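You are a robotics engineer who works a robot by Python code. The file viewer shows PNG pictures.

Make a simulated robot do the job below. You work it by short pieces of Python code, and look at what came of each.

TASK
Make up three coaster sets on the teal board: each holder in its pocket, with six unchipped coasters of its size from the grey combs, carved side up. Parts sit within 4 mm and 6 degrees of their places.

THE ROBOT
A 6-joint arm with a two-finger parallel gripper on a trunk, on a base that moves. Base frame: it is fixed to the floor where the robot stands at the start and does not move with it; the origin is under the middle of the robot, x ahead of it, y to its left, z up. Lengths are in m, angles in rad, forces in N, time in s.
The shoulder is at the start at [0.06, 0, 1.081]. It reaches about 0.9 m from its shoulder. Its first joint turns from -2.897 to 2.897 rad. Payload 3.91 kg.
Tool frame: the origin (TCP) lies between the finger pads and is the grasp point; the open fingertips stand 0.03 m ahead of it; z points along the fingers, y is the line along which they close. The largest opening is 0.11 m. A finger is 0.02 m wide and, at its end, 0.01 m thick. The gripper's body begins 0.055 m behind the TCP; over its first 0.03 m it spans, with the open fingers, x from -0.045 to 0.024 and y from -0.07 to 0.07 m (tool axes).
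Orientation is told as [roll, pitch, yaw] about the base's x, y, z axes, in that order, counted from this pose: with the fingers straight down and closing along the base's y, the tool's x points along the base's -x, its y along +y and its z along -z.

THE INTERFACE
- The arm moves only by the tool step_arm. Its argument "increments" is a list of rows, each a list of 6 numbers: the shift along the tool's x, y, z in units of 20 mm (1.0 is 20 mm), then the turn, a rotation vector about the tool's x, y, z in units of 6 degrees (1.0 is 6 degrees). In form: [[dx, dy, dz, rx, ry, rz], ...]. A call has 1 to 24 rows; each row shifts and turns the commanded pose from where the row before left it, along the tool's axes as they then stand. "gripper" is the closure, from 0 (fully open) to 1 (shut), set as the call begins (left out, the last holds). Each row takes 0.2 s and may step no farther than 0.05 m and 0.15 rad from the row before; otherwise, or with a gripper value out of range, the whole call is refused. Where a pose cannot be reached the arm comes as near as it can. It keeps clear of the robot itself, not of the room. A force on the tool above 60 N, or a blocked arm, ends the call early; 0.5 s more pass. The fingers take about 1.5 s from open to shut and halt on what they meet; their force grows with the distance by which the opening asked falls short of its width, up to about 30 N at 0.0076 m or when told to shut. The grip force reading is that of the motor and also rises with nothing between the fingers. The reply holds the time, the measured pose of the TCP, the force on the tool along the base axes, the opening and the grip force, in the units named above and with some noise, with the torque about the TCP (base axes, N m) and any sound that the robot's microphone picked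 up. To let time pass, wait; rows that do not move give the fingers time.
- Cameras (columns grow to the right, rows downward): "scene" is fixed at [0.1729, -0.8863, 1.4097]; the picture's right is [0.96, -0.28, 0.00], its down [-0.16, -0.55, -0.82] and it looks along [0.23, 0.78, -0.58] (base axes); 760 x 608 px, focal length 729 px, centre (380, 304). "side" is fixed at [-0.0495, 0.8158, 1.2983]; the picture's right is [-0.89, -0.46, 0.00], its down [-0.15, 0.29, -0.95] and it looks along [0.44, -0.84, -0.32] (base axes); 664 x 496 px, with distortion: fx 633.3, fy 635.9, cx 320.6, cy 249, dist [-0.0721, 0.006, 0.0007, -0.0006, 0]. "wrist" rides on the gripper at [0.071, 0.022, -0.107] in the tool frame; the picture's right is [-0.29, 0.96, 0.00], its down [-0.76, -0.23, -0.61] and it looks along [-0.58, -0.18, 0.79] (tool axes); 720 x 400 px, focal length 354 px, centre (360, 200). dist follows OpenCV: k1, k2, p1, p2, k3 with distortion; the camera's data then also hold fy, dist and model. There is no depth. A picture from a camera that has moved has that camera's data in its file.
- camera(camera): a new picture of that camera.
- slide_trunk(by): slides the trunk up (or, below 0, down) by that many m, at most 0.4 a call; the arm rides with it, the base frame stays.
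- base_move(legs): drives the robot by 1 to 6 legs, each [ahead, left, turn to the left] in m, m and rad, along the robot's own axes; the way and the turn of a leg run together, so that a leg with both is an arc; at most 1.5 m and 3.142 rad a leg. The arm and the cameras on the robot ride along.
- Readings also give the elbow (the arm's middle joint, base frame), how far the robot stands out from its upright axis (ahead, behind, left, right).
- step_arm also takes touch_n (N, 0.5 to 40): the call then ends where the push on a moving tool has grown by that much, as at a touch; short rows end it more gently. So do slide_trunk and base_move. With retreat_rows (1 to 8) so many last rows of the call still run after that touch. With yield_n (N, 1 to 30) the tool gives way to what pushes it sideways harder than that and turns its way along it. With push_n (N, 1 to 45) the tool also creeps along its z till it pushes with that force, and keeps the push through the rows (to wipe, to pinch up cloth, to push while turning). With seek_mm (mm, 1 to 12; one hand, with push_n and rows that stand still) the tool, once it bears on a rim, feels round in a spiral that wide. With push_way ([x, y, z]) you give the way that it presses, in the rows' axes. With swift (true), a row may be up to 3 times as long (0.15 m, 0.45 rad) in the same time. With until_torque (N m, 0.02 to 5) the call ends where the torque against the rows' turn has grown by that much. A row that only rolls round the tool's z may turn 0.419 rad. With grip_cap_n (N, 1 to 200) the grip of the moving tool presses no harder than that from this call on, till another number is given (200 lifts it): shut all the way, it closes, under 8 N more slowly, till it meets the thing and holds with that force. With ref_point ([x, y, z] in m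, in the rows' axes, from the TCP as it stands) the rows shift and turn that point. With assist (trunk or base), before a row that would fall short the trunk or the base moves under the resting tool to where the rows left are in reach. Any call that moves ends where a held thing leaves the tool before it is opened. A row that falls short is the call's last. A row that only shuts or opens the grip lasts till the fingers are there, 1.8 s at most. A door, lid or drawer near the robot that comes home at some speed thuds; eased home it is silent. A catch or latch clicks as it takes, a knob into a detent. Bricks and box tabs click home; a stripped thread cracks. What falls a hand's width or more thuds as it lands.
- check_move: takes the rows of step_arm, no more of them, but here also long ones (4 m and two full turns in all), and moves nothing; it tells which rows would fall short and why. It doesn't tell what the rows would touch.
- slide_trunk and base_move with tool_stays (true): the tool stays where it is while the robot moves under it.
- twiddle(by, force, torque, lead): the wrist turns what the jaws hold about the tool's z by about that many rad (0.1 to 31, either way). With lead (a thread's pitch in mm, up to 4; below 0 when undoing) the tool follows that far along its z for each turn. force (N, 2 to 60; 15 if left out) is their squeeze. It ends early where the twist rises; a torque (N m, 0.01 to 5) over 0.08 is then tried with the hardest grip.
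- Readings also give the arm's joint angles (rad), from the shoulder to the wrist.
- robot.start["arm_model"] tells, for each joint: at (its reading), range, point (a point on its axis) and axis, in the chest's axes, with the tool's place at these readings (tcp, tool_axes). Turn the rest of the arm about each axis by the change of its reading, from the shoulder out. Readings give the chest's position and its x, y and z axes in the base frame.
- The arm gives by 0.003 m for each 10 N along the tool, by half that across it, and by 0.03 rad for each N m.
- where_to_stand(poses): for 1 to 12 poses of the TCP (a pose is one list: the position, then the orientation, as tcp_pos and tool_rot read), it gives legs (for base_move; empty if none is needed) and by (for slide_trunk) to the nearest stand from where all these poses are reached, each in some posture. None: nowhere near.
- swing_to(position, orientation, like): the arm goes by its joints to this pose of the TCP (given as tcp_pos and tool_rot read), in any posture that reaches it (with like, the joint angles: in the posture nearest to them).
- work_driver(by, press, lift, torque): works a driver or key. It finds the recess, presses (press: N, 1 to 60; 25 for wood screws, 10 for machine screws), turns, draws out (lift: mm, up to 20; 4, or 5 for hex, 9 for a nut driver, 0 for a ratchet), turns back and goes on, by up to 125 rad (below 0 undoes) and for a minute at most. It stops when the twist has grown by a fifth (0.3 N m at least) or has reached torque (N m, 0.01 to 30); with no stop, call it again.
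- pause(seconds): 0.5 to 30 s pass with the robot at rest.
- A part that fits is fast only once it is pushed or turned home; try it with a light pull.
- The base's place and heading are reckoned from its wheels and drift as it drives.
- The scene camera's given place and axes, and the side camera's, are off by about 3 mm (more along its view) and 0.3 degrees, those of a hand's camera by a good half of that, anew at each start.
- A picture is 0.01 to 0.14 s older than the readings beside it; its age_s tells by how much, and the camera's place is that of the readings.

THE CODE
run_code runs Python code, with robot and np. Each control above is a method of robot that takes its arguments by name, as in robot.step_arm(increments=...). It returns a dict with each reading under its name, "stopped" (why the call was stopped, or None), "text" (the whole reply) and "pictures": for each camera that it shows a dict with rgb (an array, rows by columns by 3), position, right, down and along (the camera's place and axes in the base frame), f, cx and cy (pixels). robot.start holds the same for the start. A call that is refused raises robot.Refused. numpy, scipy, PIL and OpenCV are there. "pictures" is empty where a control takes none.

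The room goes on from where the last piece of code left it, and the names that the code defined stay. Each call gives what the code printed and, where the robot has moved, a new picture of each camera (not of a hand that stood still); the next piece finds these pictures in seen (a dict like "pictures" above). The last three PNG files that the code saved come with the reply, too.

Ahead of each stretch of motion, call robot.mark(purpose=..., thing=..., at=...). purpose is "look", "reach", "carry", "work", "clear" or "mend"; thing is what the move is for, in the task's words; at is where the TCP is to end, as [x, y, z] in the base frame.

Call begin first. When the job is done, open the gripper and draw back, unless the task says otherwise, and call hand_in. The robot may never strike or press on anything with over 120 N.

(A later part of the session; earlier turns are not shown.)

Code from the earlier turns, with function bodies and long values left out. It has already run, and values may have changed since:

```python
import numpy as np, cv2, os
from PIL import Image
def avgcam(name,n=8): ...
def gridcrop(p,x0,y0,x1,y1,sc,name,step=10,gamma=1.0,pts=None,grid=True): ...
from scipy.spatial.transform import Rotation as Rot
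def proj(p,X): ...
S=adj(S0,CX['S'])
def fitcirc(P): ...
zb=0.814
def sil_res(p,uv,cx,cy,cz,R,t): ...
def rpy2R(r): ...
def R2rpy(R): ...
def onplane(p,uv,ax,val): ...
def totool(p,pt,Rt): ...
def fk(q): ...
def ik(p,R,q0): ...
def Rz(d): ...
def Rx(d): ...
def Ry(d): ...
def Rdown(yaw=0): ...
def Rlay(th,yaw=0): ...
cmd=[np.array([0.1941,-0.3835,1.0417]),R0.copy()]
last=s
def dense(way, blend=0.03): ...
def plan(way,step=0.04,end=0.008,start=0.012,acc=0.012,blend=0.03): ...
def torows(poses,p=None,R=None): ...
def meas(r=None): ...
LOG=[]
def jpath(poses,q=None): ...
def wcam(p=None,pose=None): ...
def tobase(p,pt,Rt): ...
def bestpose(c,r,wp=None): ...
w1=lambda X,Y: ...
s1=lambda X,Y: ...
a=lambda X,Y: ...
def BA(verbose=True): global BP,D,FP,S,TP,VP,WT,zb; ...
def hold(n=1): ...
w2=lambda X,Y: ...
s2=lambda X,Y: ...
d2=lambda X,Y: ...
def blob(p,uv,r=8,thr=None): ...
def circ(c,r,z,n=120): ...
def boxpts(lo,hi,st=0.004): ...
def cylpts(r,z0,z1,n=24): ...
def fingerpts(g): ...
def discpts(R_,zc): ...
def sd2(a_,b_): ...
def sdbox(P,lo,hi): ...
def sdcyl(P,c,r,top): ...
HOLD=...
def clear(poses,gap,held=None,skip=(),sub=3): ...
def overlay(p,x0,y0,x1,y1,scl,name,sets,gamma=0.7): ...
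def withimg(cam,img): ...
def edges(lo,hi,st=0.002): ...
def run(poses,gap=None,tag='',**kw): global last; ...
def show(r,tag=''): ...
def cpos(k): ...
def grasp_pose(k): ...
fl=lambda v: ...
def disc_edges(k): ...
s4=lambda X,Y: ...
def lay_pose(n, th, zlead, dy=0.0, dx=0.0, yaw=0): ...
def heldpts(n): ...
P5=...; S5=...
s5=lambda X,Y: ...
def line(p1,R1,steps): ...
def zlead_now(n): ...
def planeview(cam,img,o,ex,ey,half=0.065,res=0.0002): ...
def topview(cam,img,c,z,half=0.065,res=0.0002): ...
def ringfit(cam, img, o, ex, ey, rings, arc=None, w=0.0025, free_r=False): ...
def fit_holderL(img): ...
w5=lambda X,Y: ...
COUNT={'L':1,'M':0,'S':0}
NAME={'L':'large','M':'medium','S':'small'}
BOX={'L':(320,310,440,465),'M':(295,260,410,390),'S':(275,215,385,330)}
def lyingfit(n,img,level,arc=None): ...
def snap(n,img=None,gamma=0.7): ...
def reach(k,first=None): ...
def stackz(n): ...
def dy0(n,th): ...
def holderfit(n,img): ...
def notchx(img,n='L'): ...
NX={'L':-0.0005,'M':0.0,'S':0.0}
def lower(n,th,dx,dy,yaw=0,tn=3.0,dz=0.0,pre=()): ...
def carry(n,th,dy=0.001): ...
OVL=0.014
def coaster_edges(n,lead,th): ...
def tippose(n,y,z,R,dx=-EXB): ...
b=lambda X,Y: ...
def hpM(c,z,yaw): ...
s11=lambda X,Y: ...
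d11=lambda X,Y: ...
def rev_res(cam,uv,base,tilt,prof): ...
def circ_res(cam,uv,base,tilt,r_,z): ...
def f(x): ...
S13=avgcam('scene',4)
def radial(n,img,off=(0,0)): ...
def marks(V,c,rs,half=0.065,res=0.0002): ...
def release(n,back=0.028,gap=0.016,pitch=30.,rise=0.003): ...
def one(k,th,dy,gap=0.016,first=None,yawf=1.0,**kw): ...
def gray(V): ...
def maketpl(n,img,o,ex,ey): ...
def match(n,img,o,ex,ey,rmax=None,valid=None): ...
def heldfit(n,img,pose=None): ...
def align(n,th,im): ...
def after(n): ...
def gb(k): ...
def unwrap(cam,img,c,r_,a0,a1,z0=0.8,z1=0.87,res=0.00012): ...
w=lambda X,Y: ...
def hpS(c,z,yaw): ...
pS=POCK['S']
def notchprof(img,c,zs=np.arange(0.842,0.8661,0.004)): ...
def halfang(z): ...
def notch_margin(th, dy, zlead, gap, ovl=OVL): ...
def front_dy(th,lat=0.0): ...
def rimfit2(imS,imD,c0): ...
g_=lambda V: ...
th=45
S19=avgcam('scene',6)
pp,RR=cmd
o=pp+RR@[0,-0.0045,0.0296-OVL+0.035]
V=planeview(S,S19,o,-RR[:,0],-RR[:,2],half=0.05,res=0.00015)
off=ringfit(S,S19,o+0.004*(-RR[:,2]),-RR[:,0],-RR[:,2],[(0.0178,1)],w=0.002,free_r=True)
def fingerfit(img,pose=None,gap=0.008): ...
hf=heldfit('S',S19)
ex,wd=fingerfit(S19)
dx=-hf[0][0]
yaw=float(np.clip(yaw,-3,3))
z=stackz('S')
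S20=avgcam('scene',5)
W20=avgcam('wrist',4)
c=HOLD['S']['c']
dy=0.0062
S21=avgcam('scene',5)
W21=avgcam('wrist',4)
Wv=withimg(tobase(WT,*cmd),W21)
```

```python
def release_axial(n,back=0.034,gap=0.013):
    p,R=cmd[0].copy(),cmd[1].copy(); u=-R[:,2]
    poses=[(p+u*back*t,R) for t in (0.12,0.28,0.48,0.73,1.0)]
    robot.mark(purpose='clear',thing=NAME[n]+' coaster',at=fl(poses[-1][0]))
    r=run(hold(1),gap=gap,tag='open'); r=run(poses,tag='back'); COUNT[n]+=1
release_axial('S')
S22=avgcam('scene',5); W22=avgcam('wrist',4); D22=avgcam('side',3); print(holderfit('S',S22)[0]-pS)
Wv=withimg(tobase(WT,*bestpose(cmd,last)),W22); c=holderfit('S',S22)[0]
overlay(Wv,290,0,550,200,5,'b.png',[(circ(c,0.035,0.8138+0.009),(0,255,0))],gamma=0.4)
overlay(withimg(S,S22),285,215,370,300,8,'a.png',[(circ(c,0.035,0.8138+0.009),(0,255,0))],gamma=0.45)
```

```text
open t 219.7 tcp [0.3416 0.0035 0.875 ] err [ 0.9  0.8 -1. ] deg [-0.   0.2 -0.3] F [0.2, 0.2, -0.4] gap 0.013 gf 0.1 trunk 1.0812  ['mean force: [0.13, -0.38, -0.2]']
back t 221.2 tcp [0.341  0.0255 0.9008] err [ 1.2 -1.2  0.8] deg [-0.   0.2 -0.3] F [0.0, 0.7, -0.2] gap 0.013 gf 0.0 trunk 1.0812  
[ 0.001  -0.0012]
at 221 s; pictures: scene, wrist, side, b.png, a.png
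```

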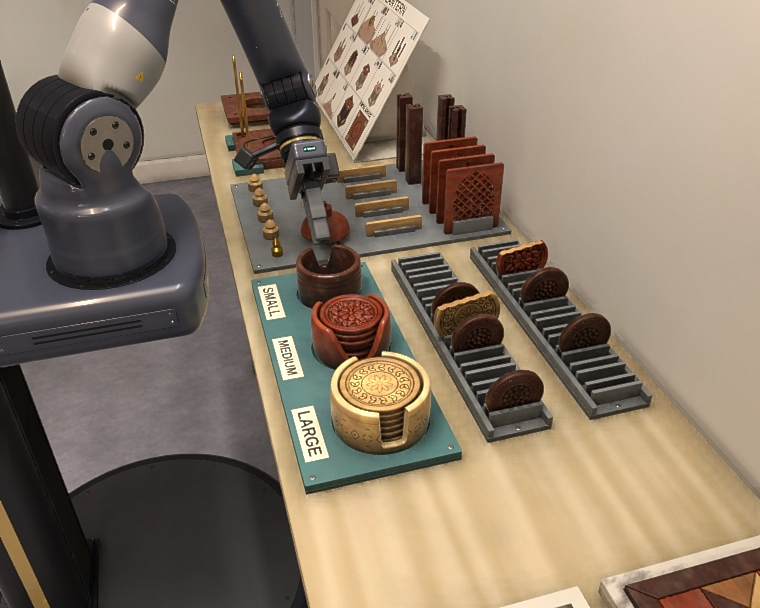

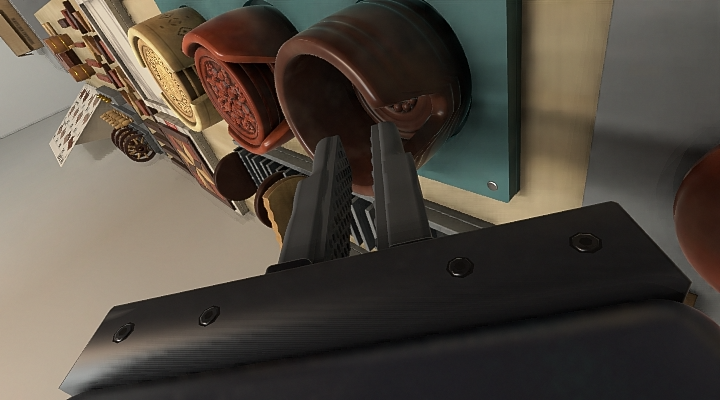

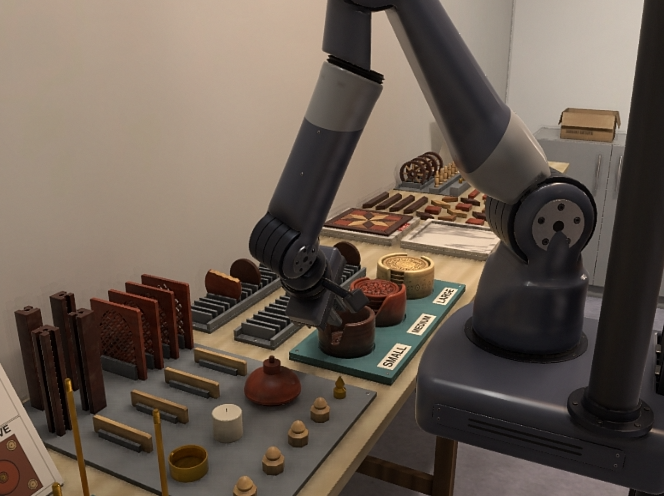

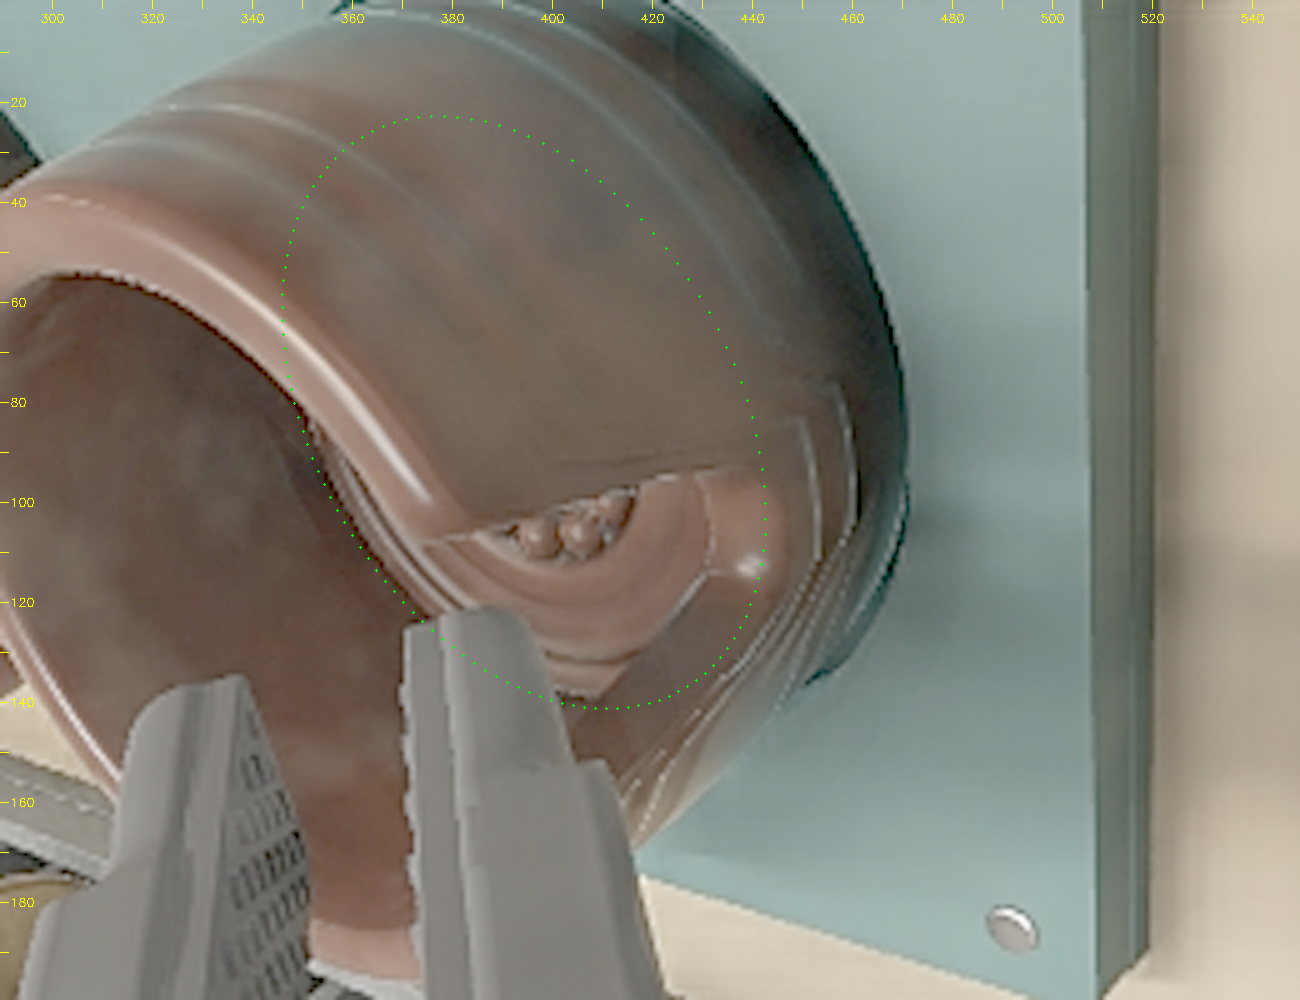

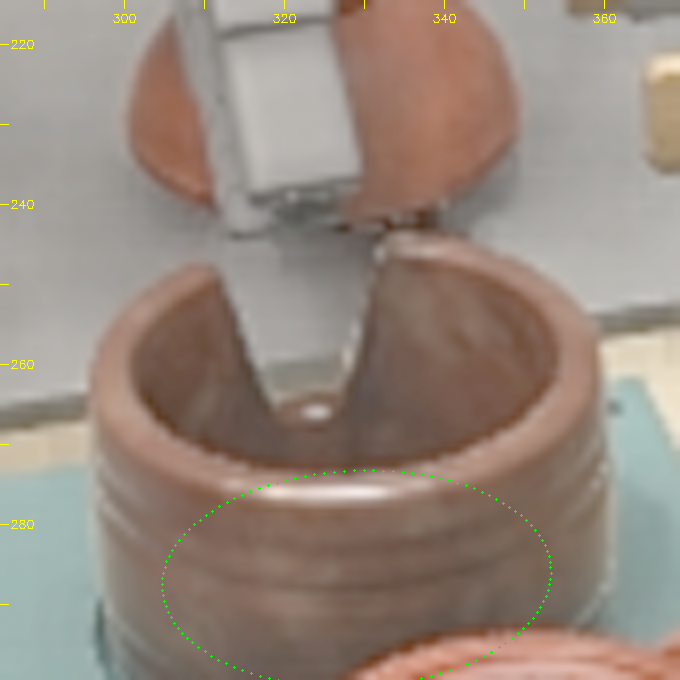

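```python
def updateS(img):
    c=holderfit('S',img)[0]; assert np.linalg.norm(c-pS)<0.0035
    HOLD['S']['c']=c; npf=notchprof(img,c,np.array([0.852,0.855,0.858])); ok=np.abs(npf[:,3]-np.array([0.021,0.0224,0.0238]))<0.0017
    if ok.any(): NX['S']=float(np.mean((npf[ok,1]+npf[ok,2])/2))
    print('holder off pocket',((c-pS)*1000).round(1),'notch',round(NX['S']*1000,1),ok)
def oneS(k,th,pitch=None,xb=0.0,dyx=0.0003):
    ims=[]; dy=front_dy(th,0.0005)+dyx
    reach(k); updateS(avgcam('scene',4)); carry('S',th,dy=dy)
    im=avgcam('scene',5); ims.append(snap('S',im,0.55)); hf=heldfit('S',im); ex,wd=fingerfit(im); print('held',hf,'finger',round(ex,4),round(wd,4))
    assert hf[2]>0.55 and 0.0175<wd<0.022 and abs(hf[0][0]-ex)<0.005
    ox=hf[0][0]-ex; e=0.5*0.0008+0.5*ex; dx=float(-(ox+e)+xb); yaw=float(np.clip(np.degrees((dx+e-NX['S'])/0.039),-6,6))
    dx+=-np.radians(yaw)*0.006; print('  ox %.4f dx %.4f dy %.4f yaw %.1f'%(ox,dx,dy,yaw))
    e_=lower('S',th,dx,dy,yaw,tn=2.5,dz=-0.0003); ims.append(snap('S',None,0.55)); ok=abs(e_)<0.003
    if ok:
        if pitch: release('S',gap=0.015,pitch=pitch)
        else: release_axial('S')
        im=avgcam('scene',4); ims.append(snap('S',im,0.55)); c=holderfit('S',im)[0]; print('holder off pocket',((c-pS)*1000).round(1))
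        Wv=withimg(tobase(WT,*bestpose(cmd,last)),avgcam('wrist',3))
        V=overlay(Wv,270,0,500,200,4,'/tmp/w.png',[(circ(c,0.035,stackz('S')-0.0005),(0,255,0))],gamma=0.4); ims.append(cv2.resize(V,(747,650)))
    return ok,np.hstack(ims)
ok,I1=oneS(('A',4),39,xb=-0.0006); Image.fromarray(I1).save('a.png')
```

```text
reach 12 [(8.9, ('A', 5)), (47.7, ('A', 6))] [(8.9, ('A', 5)), (47.7, ('A', 6))]
at A4 t 223.9 tcp [ 0.4882 -0.1481  0.8945] err [-1.6 -0.7  1.7] deg [-0.1 -0.   0.1] F [0.2, 0.0, -0.6] gap 0.0176 gf 0.0 trunk 1.0812  
grip t 224.7 tcp [ 0.4886 -0.1476  0.8949] err [-1.2 -0.2  2.1] deg [-0.1 -0.1  0.1] F [0.9, -0.4, 1.3] gap 0.008 gf 30.4 trunk 1.0812  ['mean force: [0.35, -0.03, 1.02]']
holder off pocket [ 1.2 -1.3] notch -0.4 [ True  True  True]
carry 14 0.03 [(9.0, 'S'), (13.9, ('A', 5)), (44.4, 'M')]
over S t 228.0 tcp [0.3426 0.0107 0.9352] err [-0.3  2.3  0.7] deg [ 0.2  0.1 -0.2] F [0.4, -0.3, 0.2] gap 0.0076 gf 30.0 trunk 1.0812  
held (array([-0.0006,  0.0012]), np.float64(10.0), 0.8683585524559021) finger -0.0001 0.0194
  ox -0.0005 dx -0.0005 dy 0.0062 yaw 0.5
lower t 230.7 tcp [0.3436 0.0086 0.8813] err [1.5 0.2 1.8] deg [ 0.1  0.2 -0.2] F [-1.8, 0.7, 0.2] gap 0.0076 gf 30.2 trunk 1.0804  
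  ends 0.0 mm over the expected height
open t 231.3 tcp [0.3439 0.0083 0.8809] err [ 1.8 -0.1  1.4] deg [ 0.1  0.2 -0.2] F [0.0, 0.4, -0.5] gap 0.0127 gf 0.0 trunk 1.0804  ['mean force: [-0.4, 0.51, 0.01]']
back t 232.9 tcp [0.3411 0.0354 0.9047] err [-0.8  0.5  3.8] deg [ 0.   0.2 -0.1] F [-0.5, 0.7, 0.1] gap 0.0126 gf 0.1 trunk 1.0804  
holder off pocket [ 1.3 -1.5]
at 233 s; pictures: scene, wrist, side, w.png
```

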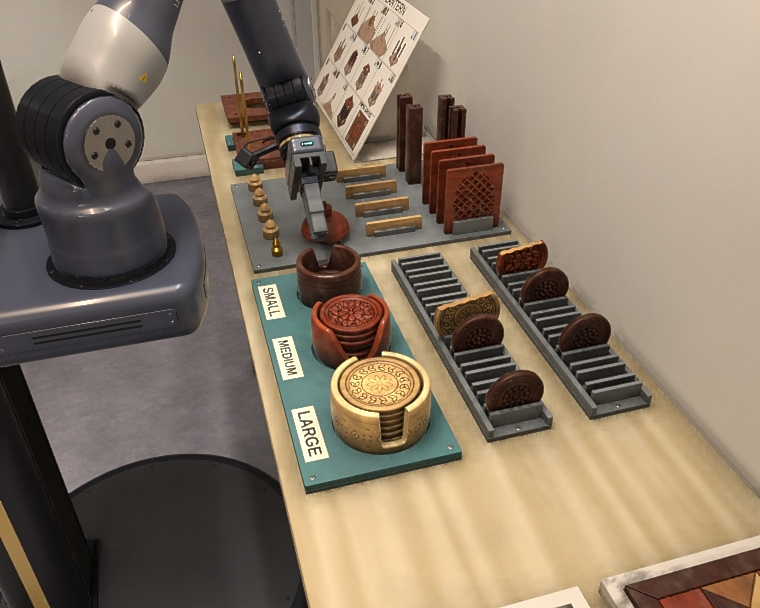

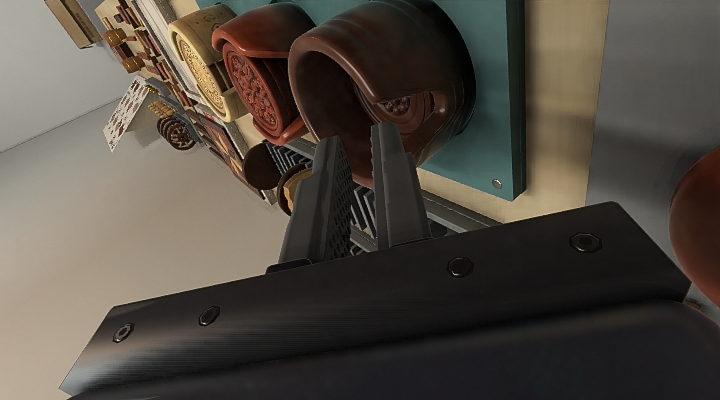

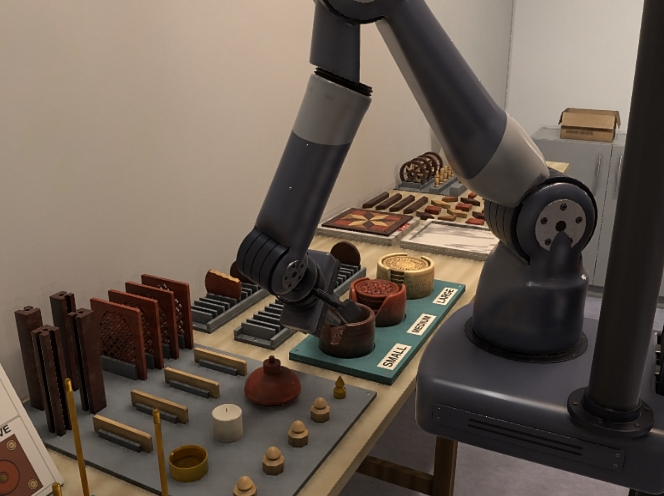

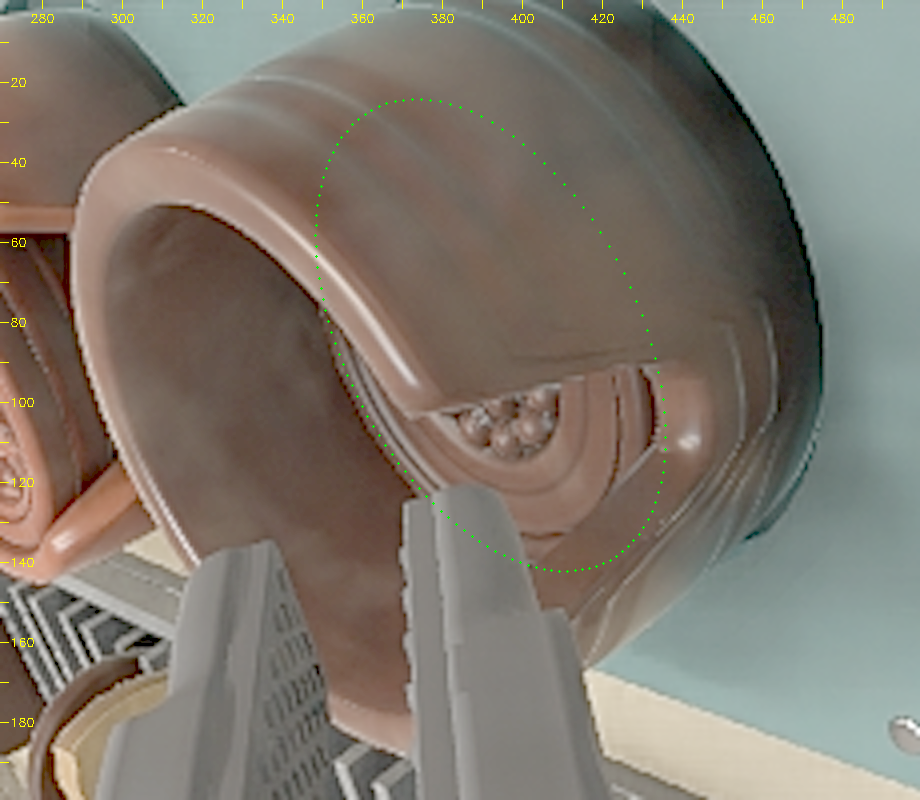

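```python
cmd[0]=cmd[0]+[0.0004,0.0005,0.0011]
def gb(k): return np.array([-0.001,0.0003,0.0002]) if k[0]=='A' else np.array([-0.002,0.0006,0.0005])
def simpush(h,path,th):
    a_=np.radians(th); t=np.linspace(0,2*np.pi,360); h=np.array(h,float)
    for (x0,d0),(x1,d1) in zip(path[:-1],path[1:]):
        for f_ in np.linspace(0,1,30):
            x=x0+(x1-x0)*f_; d=d0+(d1-d0)*f_
            P=np.vstack([np.c_[x+0.035*np.cos(t),-0.035+d+0.035*np.cos(a_)*(1+np.sin(t))-s_*np.sin(a_)] for s_ in (0,0.009)])
            rr=np.linalg.norm(P-h,axis=1); i=rr.argmax()
            if rr[i]>0.0375: h+=(P[i]-h)/rr[i]*(rr[i]-0.0375)
    return h
th=32; h0=holderfit('S',avgcam('scene',4))[0]-pS; d0=front_dy(th,0.0005)+0.002
for x1,d1 in [(-0.0005,0.011),(-0.0003,0.012),(0,0.0125),(-0.001,0.0105)]: print(x1,d1,simpush(h0,[(h0[0],d0+h0[1]),(x1,d1)],th)*1000,notch_margin(th,d1,stackz('S')+0.007,0.009))
reach(('A',6)); updateS(avgcam('scene',4)); carry('S',th,dy=d0)
im=avgcam('scene',5); ims=[snap('S',im,0.55)]; hf=heldfit('S',im); ex,wd=fingerfit(im); print('held',hf,'finger',round(ex,4),round(wd,4))
assert hf[2]>0.55 and 0.0175<wd<0.022 and abs(hf[0][0]-ex)<0.005
ox=hf[0][0]-ex; e=0.5*0.0005+0.5*ex; dx=float(-(ox+e)); yaw=float(np.clip(np.degrees((dx+e-NX['S'])/0.039),-6,6)); dx+=-np.radians(yaw)*0.004; print(ox,dx,yaw)
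z=stackz('S'); poses=[lay_pose('S',th,zz,dy=d0,dx=dx,yaw=yaw) for zz in (0.869,0.858,z+0.016)]
HOLD['S']['c']=pS.copy()
poses+=[lay_pose('S',th,z+dz,dy=d_,dx=dx+x_,yaw=yaw) for dz,x_,d_ in ((0.011,0.0004,0.008),(0.008,-0.0004,0.0105),(0.007,-0.0007,0.0115))]
r=run(poses,tag='lower',touch_n=3.5)
im=avgcam('scene',5); ims.append(snap('S',im,0.55)); print('holder',(holderfit('S',im)[0]-pS)*1000,heldfit('S',im),fingerfit(im))
Image.fromarray(np.hstack(ims)).save('a.png')
```

```text
-0.0005 0.011 [ 0.0883 -0.7238] 3.0951776187495925
-0.0003 0.012 [-0.2219 -0.3666] 2.9587309701808397
0 0.0125 [ 0.1645 -0.1246] 2.9181646602101723
-0.001 0.0105 [-0.0916 -0.7395] 3.135714639569541
reach 14 [(8.7, ('A', 5)), (39.3, 'dome')] [(8.7, ('A', 5)), (43.7, 'S')]
at A6 t 236.2 tcp [ 0.4898 -0.2208  0.893 ] err [-0.5  0.2  0.4] deg [ 0.   0.2 -0.1] F [0.8, -0.6, -0.2] gap 0.0178 gf 0.1 trunk 1.0809  
grip t 236.8 tcp [ 0.4903 -0.2204  0.8929] err [0.  0.6 0.3] deg [-0.1  0.2 -0.2] F [-1.0, -1.2, -0.2] gap 0.0079 gf 29.9 trunk 1.0808  ['mean force: [0.49, -0.9, 0.18]']
holder off pocket [ 1.4 -1.3] notch -0.3 [ True  True  True]
carry 15 0.03 [(9.0, 'S'), (12.7, ('A', 5)), (33.5, 'M')]
over S t 240.4 tcp [0.3423 0.016  0.9272] err [-0.8  1.6  0.9] deg [0.1 0.2 0.1] F [0.4, 0.5, -0.2] gap 0.0079 gf 30.3 trunk 1.0813  
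held (array([-0.003 ,  0.0024]), np.float64(60.0), 0.7400280237197876) finger -0.0013 0.0194
-0.0016999999999999997 0.001890896737676342 2.995183603390622
lower t 242.6 tcp [0.341  0.0218 0.8891] err [0.5 0.3 1.5] deg [-0.1  0.2 -0.2] F [0.3, -1.8, 1.3] gap 0.0079 gf 29.8 trunk 1.0813  
holder [-0.8392  2.5852] (array([-0.0018,  0.003 ]), np.float64(2.5), 0.624762773513794) (np.float64(-0.00029999999999999905), np.float64(0.019799999999999998))
at 243 s; pictures: scene, wrist, side, a.png
```

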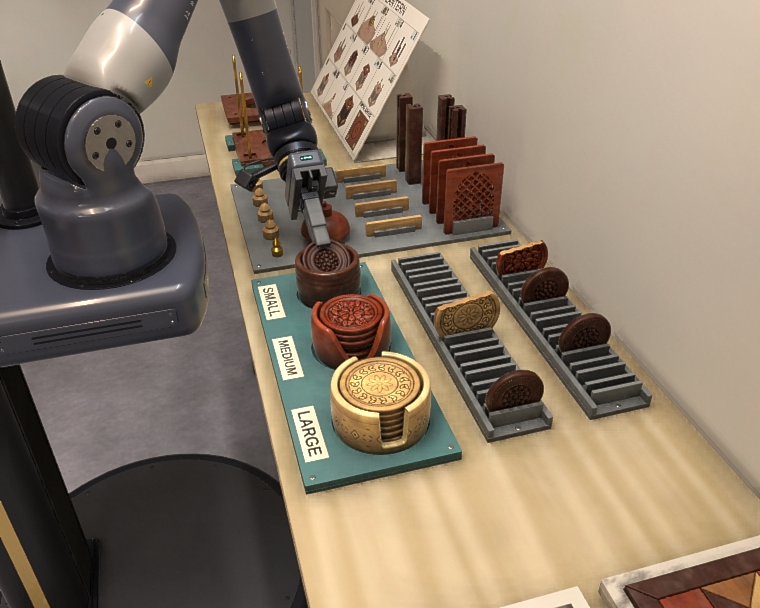

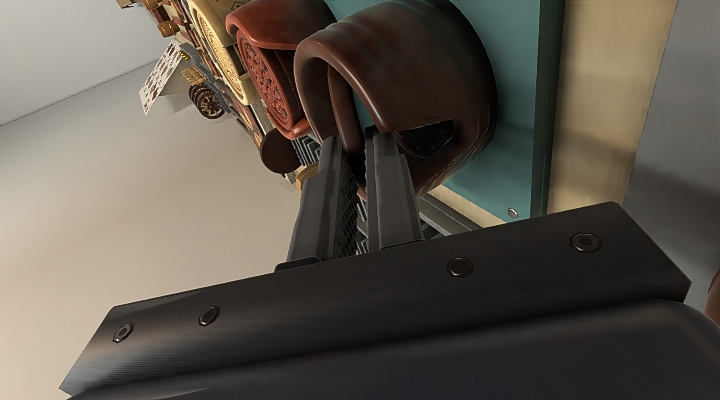

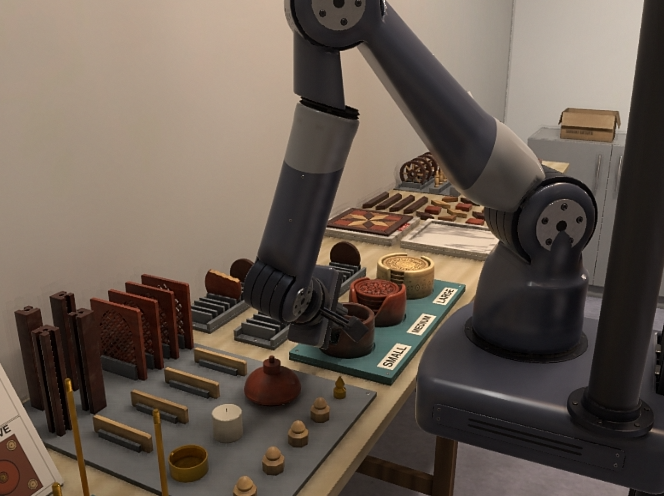

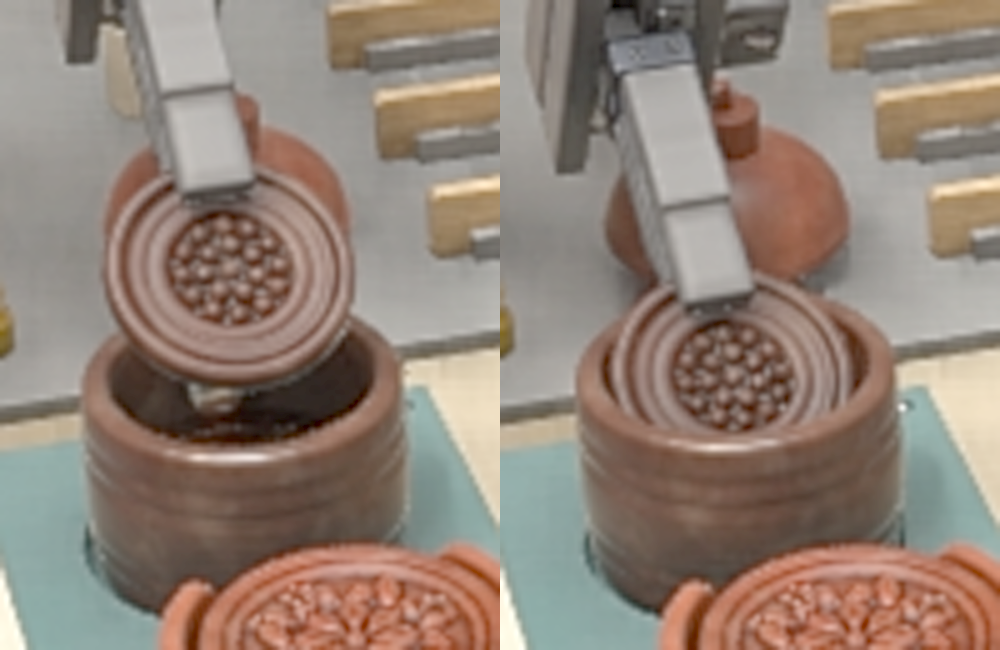

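```python
dy=front_dy(th,0.0005)-0.001; print(dy)
r=run([lay_pose('S',th,z+dz,dy=d_,dx=dx+x_,yaw=yaw) for dz,x_,d_ in ((0.006,-0.0004,0.008),(0.004,0.0,0.005),(0.002,0.0001,dy),(0.0005,0.0001,dy),(-0.0005,0.0001,dy))],tag='set',touch_n=3)
im=avgcam('scene',5); ims=[snap('S',im,0.55)]; print('holder',(holderfit('S',im)[0]-pS)*1000,fingerfit(im),zlead_now('S')[2]-z)
if abs(zlead_now('S')[2]-z)<0.003:
    release_axial('S')
    im=avgcam('scene',4); ims.append(snap('S',im,0.55)); c=holderfit('S',im)[0]; print('holder off pocket',((c-pS)*1000).round(1))
    Wv=withimg(tobase(WT,*bestpose(cmd,last)),avgcam('wrist',3))
    overlay(Wv,270,0,500,200,4,'b.png',[(circ(c,0.035,stackz('S')-0.0005),(0,255,0)),(circ(c,0.0375,0.868),(0,0,255))],gamma=0.4)
Image.fromarray(np.hstack(ims)).save('a.png')
```

```text
0.0027285588418254876
set t 243.9 tcp [0.342  0.0126 0.8813] err [ 0.3 -0.1  1.2] deg [-0.1  0.3 -0.1] F [-1.1, 0.2, 0.1] gap 0.0079 gf 29.9 trunk 1.0813  
holder [0.914  1.4476] (np.float64(0.0008000000000000004), np.float64(0.019599999999999996)) -0.0004999999999999449
open t 244.4 tcp [0.3423 0.0124 0.8809] err [ 0.6 -0.3  0.8] deg [-0.1  0.3 -0.1] F [-0.3, 0.1, -0.1] gap 0.0132 gf 0.1 trunk 1.0813  ['mean force: [-0.24, 0.24, 0.1]']
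back t 245.9 tcp [0.3396 0.041  0.9   ] err [-0.6 -0.5  1.9] deg [-0.1  0.3 -0.1] F [0.5, 0.6, 0.2] gap 0.0132 gf 0.0 trunk 1.0813  
holder off pocket [1.3 0.7]
at 246 s; pictures: scene, wrist, side, b.png, a.png
```

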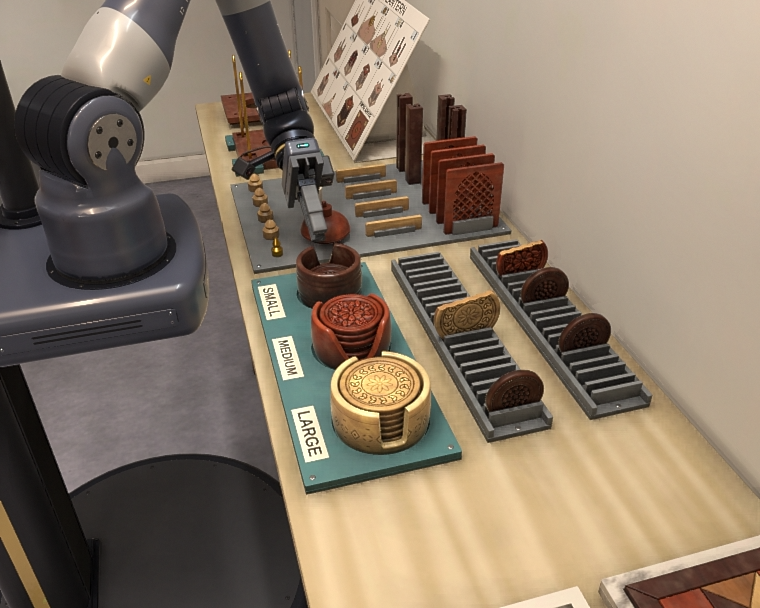

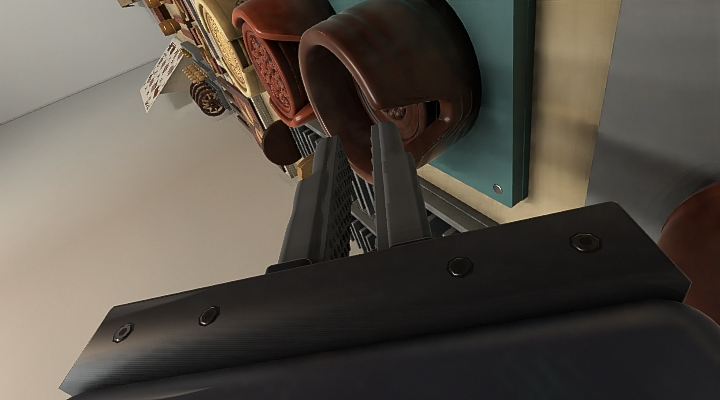

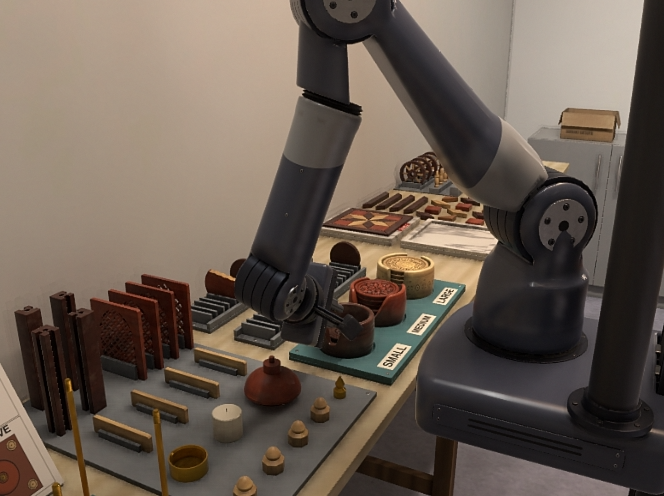

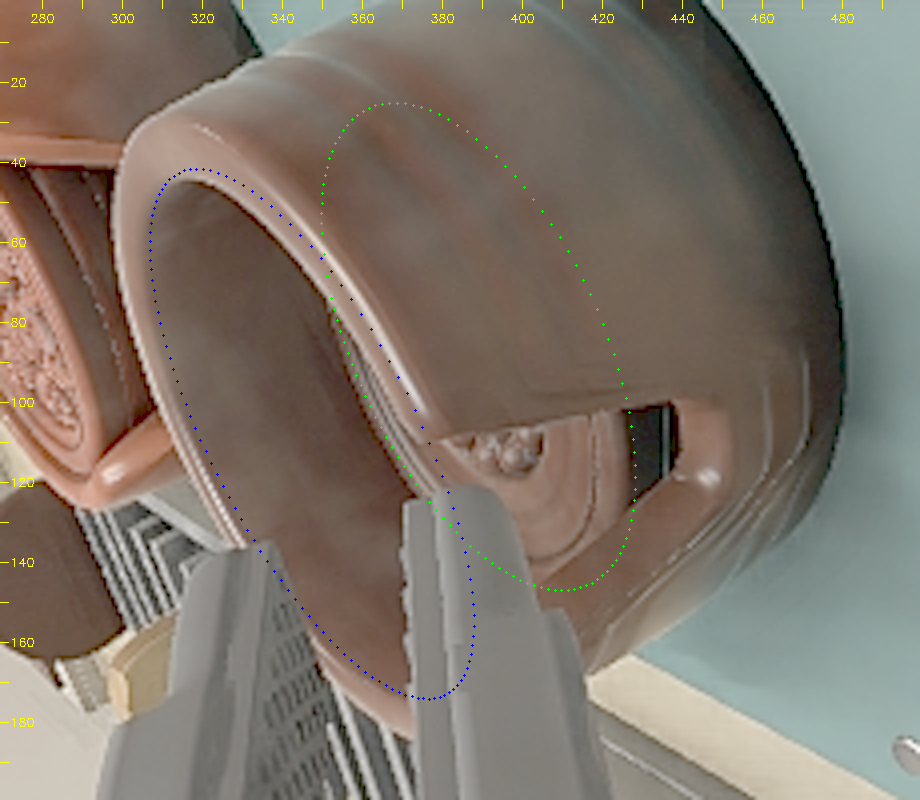

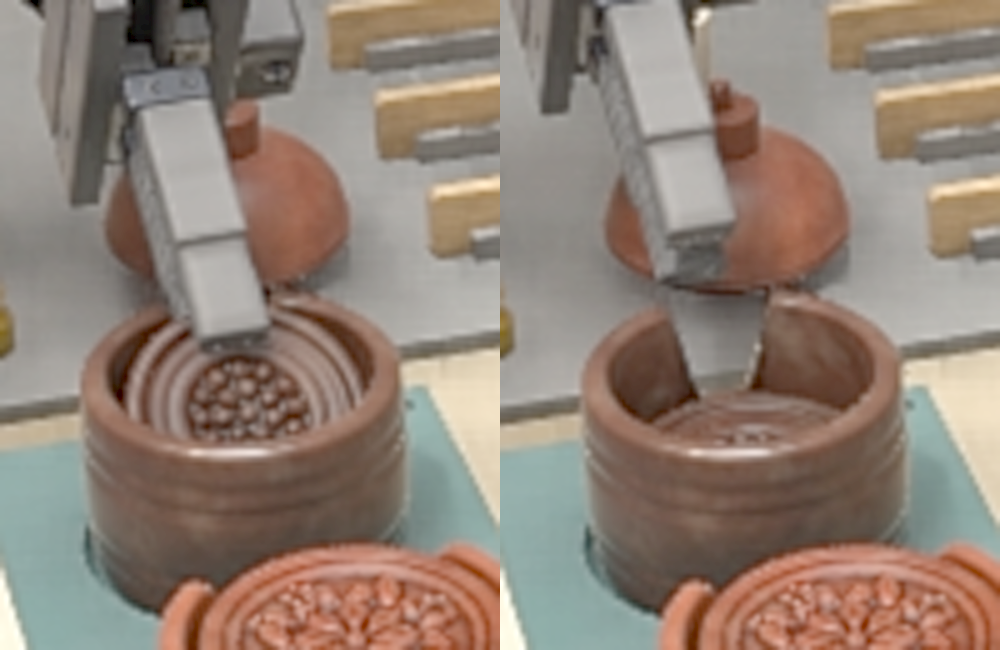

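```python
def release_poses(p,R,gap,pitch,slope,back=0.03):
    u=-R[:,2].copy(); th=np.degrees(np.arcsin(u[2])); u[2]=0; u/=np.linalg.norm(u)
    piv=np.array([0,gap/2+0.01,0.0296]); P=p+R@piv; dth=max(0,pitch-th); ax=np.cross(u,[0,0,1]); v=u*np.cos(np.radians(slope))+np.array([0,0,np.sin(np.radians(slope))])
    prof=[(0.4,0.0),(0.85,0.07),(1,0.22),(1,0.44),(1,0.71),(1,1)] if dth>6 else [(0.7,0.06),(1,0.22),(1,0.44),(1,0.71),(1,1)]
    out=[]
    for a_,t in prof:
        R2=Rot.from_rotvec(ax*np.radians(dth*a_)).as_matrix()@R; out.append((P+v*back*t-R2@piv,R2))
    return out
for k_,th_,sl in ((3,26,32),(4,21,25),(5,18,8)):
    for yw in (-5,0,5):
        P=[lay_pose('S',th_,zz,dy=0.003,yaw=yw) for zz in (0.8775,0.8138+0.009*k_)]; P+=release_poses(*P[-1],0.015,32,sl)
        print(k_,yw,clear(P,0.015,skip=('S','table'))[:3],round(notch_margin(th_,front_dy(th_,0.0005),0.8138+0.009*k_,0.015),1))
def oneS(k,th,slope,dyx=0.0,gap=0.014):
    ims=[]; dy=front_dy(th,0.0005)+dyx
    reach(k); updateS(avgcam('scene',4)); hc_=HOLD['S']['c']; xb=float(np.clip(pS[0]-hc_[0],-0.0008,0.0008)); carry('S',th,dy=dy)
    im=avgcam('scene',5); ims.append(snap('S',im,0.55)); hf=heldfit('S',im); ex,wd=fingerfit(im); print('held',hf,'finger',round(ex,4),round(wd,4))
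    assert hf[2]>0.55 and 0.0175<wd<0.022 and abs(hf[0][0]-ex)<0.005
    ox=hf[0][0]-ex; e=0.0008+0.2*ex; dx=float(-(ox+e)+xb); yaw=float(np.clip(np.degrees((dx+e-NX['S'])/0.039),-5,5))
    print('  ox %.4f dx %.4f dy %.4f yaw %.1f'%(ox,dx,dy,yaw))
    e_=lower('S',th,dx,dy,yaw,tn=2.5,dz=-0.0005); ims.append(snap('S',None,0.55)); ok=abs(e_)<0.003
    if ok:
        poses=release_poses(cmd[0].copy(),cmd[1].copy(),gap,32,slope)
        robot.mark(purpose='clear',thing='small coaster',at=fl(poses[-1][0]))
        run(hold(1),gap=gap,tag='open'); run(poses,tag='back'); COUNT['S']+=1
        im=avgcam('scene',4); ims.append(snap('S',im,0.55)); c=holderfit('S',im)[0]; print('holder off pocket',((c-pS)*1000).round(1))
        Wv=withimg(tobase(WT,*bestpose(cmd,last)),avgcam('wrist',3))
        V=overlay(Wv,270,0,500,200,4,'w.png',[(circ(c,0.035,stackz('S')-0.0005),(0,255,0))],gamma=0.4)
    return ok,np.hstack(ims)
ok,I1=oneS(('B',4),26,32); Image.fromarray(I1).save('a.png')
```

```text
3 -5 [(11.9, 'dome'), (31.0, 'pegs'), (40.0, 'board')] 2.2
3 0 [(12.6, 'dome'), (22.2, 'pegs'), (40.0, 'board')] 2.2
3 5 [(15.5, 'pegs'), (20.2, 'dome'), (40.0, 'board')] 2.2
4 -5 [(6.2, 'dome'), (29.6, 'pegs'), (44.1, 'board')] 2.7
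4 0 [(7.5, 'dome'), (20.1, 'pegs'), (44.1, 'board')] 2.7
4 5 [(12.2, 'pegs'), (16.4, 'dome'), (44.1, 'board')] 2.7
5 -5 [(5.3, 'dome'), (29.7, 'pegs'), (50.1, 'board')] 3.5
5 0 [(6.9, 'dome'), (20.7, 'pegs'), (50.1, 'board')] 3.5
5 5 [(13.1, 'pegs'), (16.7, 'dome'), (50.1, 'board')] 3.5
reach 15 [(17.5, 'wall'), (26.8, 'dome')] [(17.5, 'wall'), (43.0, ('B', 2))]
at B4 t 250.0 tcp [ 0.62   -0.148   0.8936] err [ 0.5 -1.2  0.7] deg [-0.1  0.1 -0.1] F [0.4, 0.7, 0.1] gap 0.0181 gf 0.0 trunk 1.0811  
grip t 250.6 tcp [ 0.6209 -0.1485  0.8926] err [ 1.4 -1.7 -0.3] deg [-0.1  0.1 -0.1] F [-0.3, 0.4, -0.1] gap 0.0078 gf 29.6 trunk 1.0811  ['mean force: [0.11, -0.22, -0.06]']
holder off pocket [1.2 0.9] notch 2.1 [ True  True  True]
carry 16 0.03 [(9.0, 'S'), (17.5, 'wall'), (43.8, 'dome')]
over S t 254.8 tcp [0.3434 0.0171 0.918 ] err [ 0.4 -0.7 -0.6] deg [-0.1  0.3  0.1] F [0.7, -0.6, 0.1] gap 0.0078 gf 30.1 trunk 1.0808  
held (array([-0.0006,  0.    ]), np.float64(342.5), 0.7237980961799622) finger 0.0004 0.0192
  ox -0.0010 dx -0.0007 dy 0.0022 yaw -2.8
lower t 256.9 tcp [0.3435 0.0175 0.8827] err [-0.9 -0.3  1.3] deg [-0.2  0.3 -0. ] F [-0.5, -0.4, -0.3] gap 0.0078 gf 30.0 trunk 1.0808  
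  ends 0.0 mm over the expected height
open t 257.7 tcp [0.3438 0.0174 0.8822] err [-0.6 -0.4  0.8] deg [-0.2  0.4 -0. ] F [-0.1, 0.0, -0.8] gap 0.0138 gf 0.4 trunk 1.0808  ['mean force: [-0.1, 0.08, -0.21]']
back t 259.2 tcp [0.3462 0.0393 0.8995] err [ 0.7 -0.8  0.3] deg [ 0.   0.3 -0. ] F [-0.1, 1.5, -0.5] gap 0.0138 gf 0.0 trunk 1.0808  
holder off pocket [0.5 0.5]
at 259 s; pictures: scene, wrist, side, w.png, a.png
```

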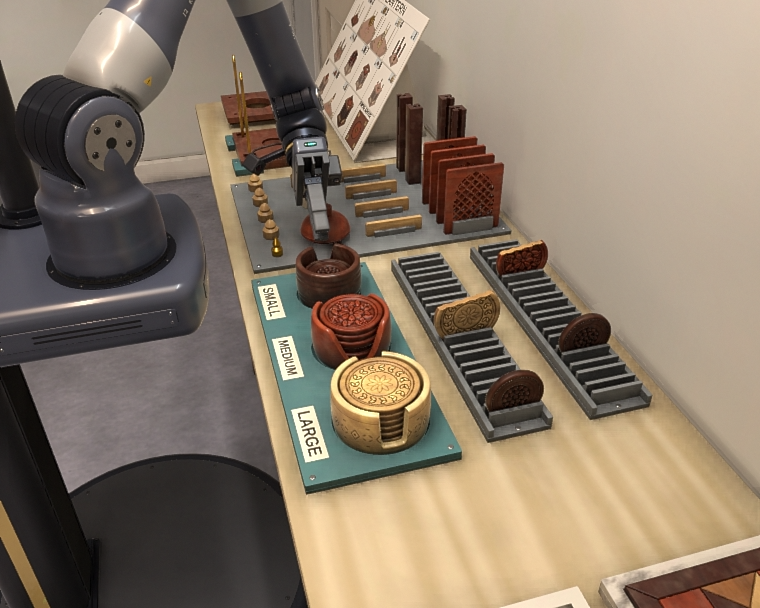

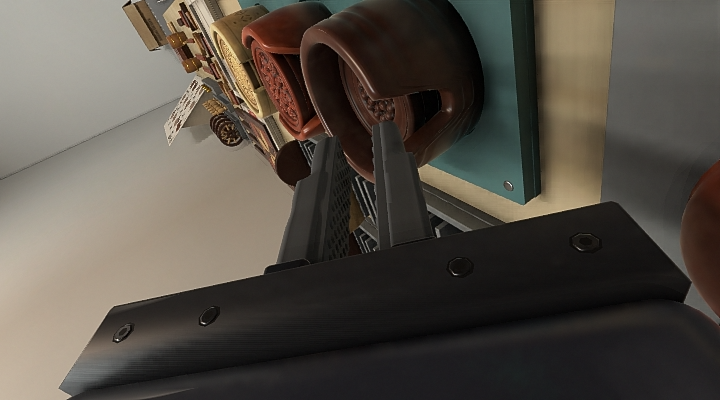

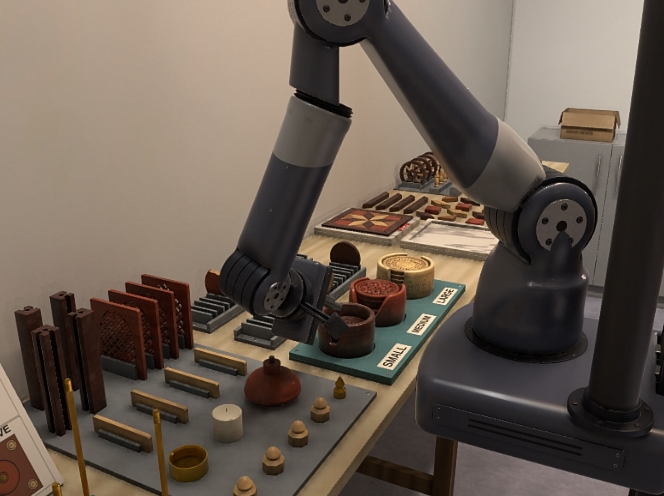

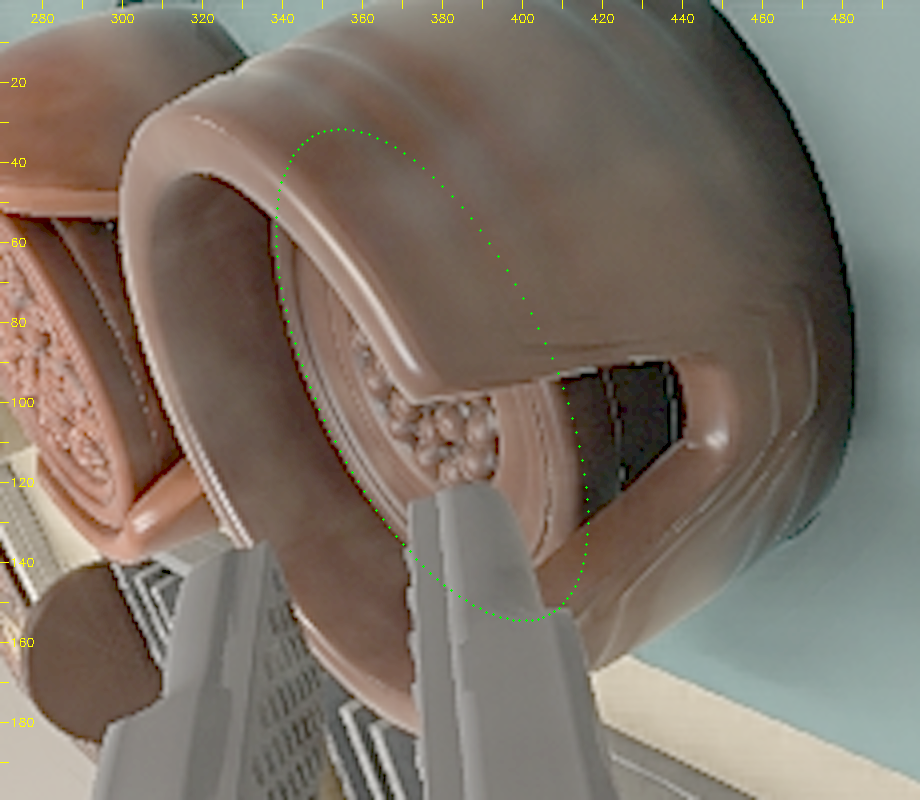

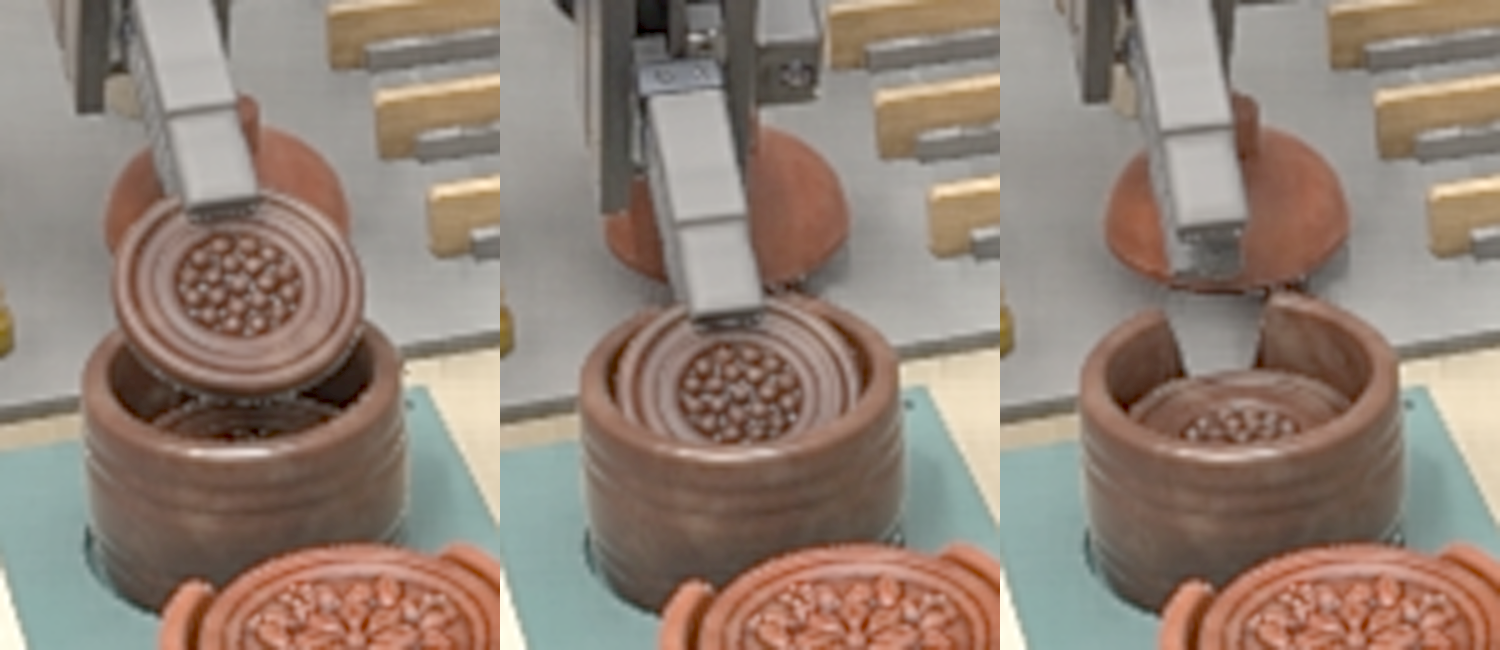

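```python
def updateS(img):
    c=holderfit('S',img)[0]; assert np.linalg.norm(c-pS)<0.0035
    zs=np.array([0.858,0.861,0.864]); HOLD['S']['c']=c; npf=notchprof(img,c,zs); ok=np.abs(npf[:,3]-np.interp(zs,[0.85,0.866],[0.02,0.0278]))<0.0017
    if ok.any(): NX['S']=float(np.mean((npf[ok,1]+npf[ok,2])/2))
    print('holder off pocket',((c-pS)*1000).round(1),'notch',round(NX['S']*1000,1),ok)
ok,I1=oneS(('B',7),23,25,dyx=-0.0002); Image.fromarray(I1).save('a.png')
```

```text
reach 16 [(17.5, 'wall'), (26.8, 'dome')] [(17.5, 'wall'), (33.8, ('A', 5))]
at B7 t 263.4 tcp [ 0.6192 -0.2581  0.8937] err [-0.3 -0.5  0.8] deg [-0.1  0.2 -0.2] F [-0.1, 1.2, 0.4] gap 0.0179 gf 0.1 trunk 1.0799  
grip t 264.0 tcp [ 0.6193 -0.2586  0.8938] err [-0.2 -1.   0.9] deg [-0.2  0.3 -0.2] F [0.6, -1.5, 0.3] gap 0.0078 gf 29.9 trunk 1.0799  ['mean force: [-0.02, -0.62, -0.24]']
holder off pocket [0.6 0.4] notch 1.8 [ True  True  True]
carry 17 0.04 [(9.0, 'S'), (12.7, ('A', 5)), (17.5, 'wall')]
over S t 268.5 tcp [0.3451 0.0165 0.9143] err [ 2.7 -2.  -0.3] deg [ 0.1 -0.1  0.2] F [0.4, 0.3, -0.2] gap 0.0077 gf 30.1 trunk 1.0806  
held (array([ 0.0015, -0.0006]), np.float64(352.5), 0.6663919687271118) finger 0.0015 0.0198
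  ox -0.0000 dx -0.0017 dy 0.0014 yaw -3.6
lower t 270.2 tcp [0.3462 0.018  0.8864] err [ 2.8 -0.5 -0. ] deg [-0.   0.2  0.1] F [-0.2, 0.1, 0.0] gap 0.0077 gf 29.8 trunk 1.0806  
  ends 0.0 mm over the expected height
open t 270.9 tcp [0.3458 0.0182 0.8867] err [ 2.4 -0.3  0.3] deg [-0.1  0.2  0.1] F [-0.3, 0.6, -0.3] gap 0.0139 gf 0.0 trunk 1.0806  ['mean force: [-0.01, 0.02, 0.06]']
back t 272.3 tcp [0.3446 0.0401 0.9002] err [-0.2 -1.1 -1.8] deg [-0.2 -0.2  0.2] F [-0.2, 0.5, 0.2] gap 0.0138 gf 0.1 trunk 1.0806  
holder off pocket [0.1 0.4]
at 272 s; pictures: scene, wrist, side, w.png, a.png
```

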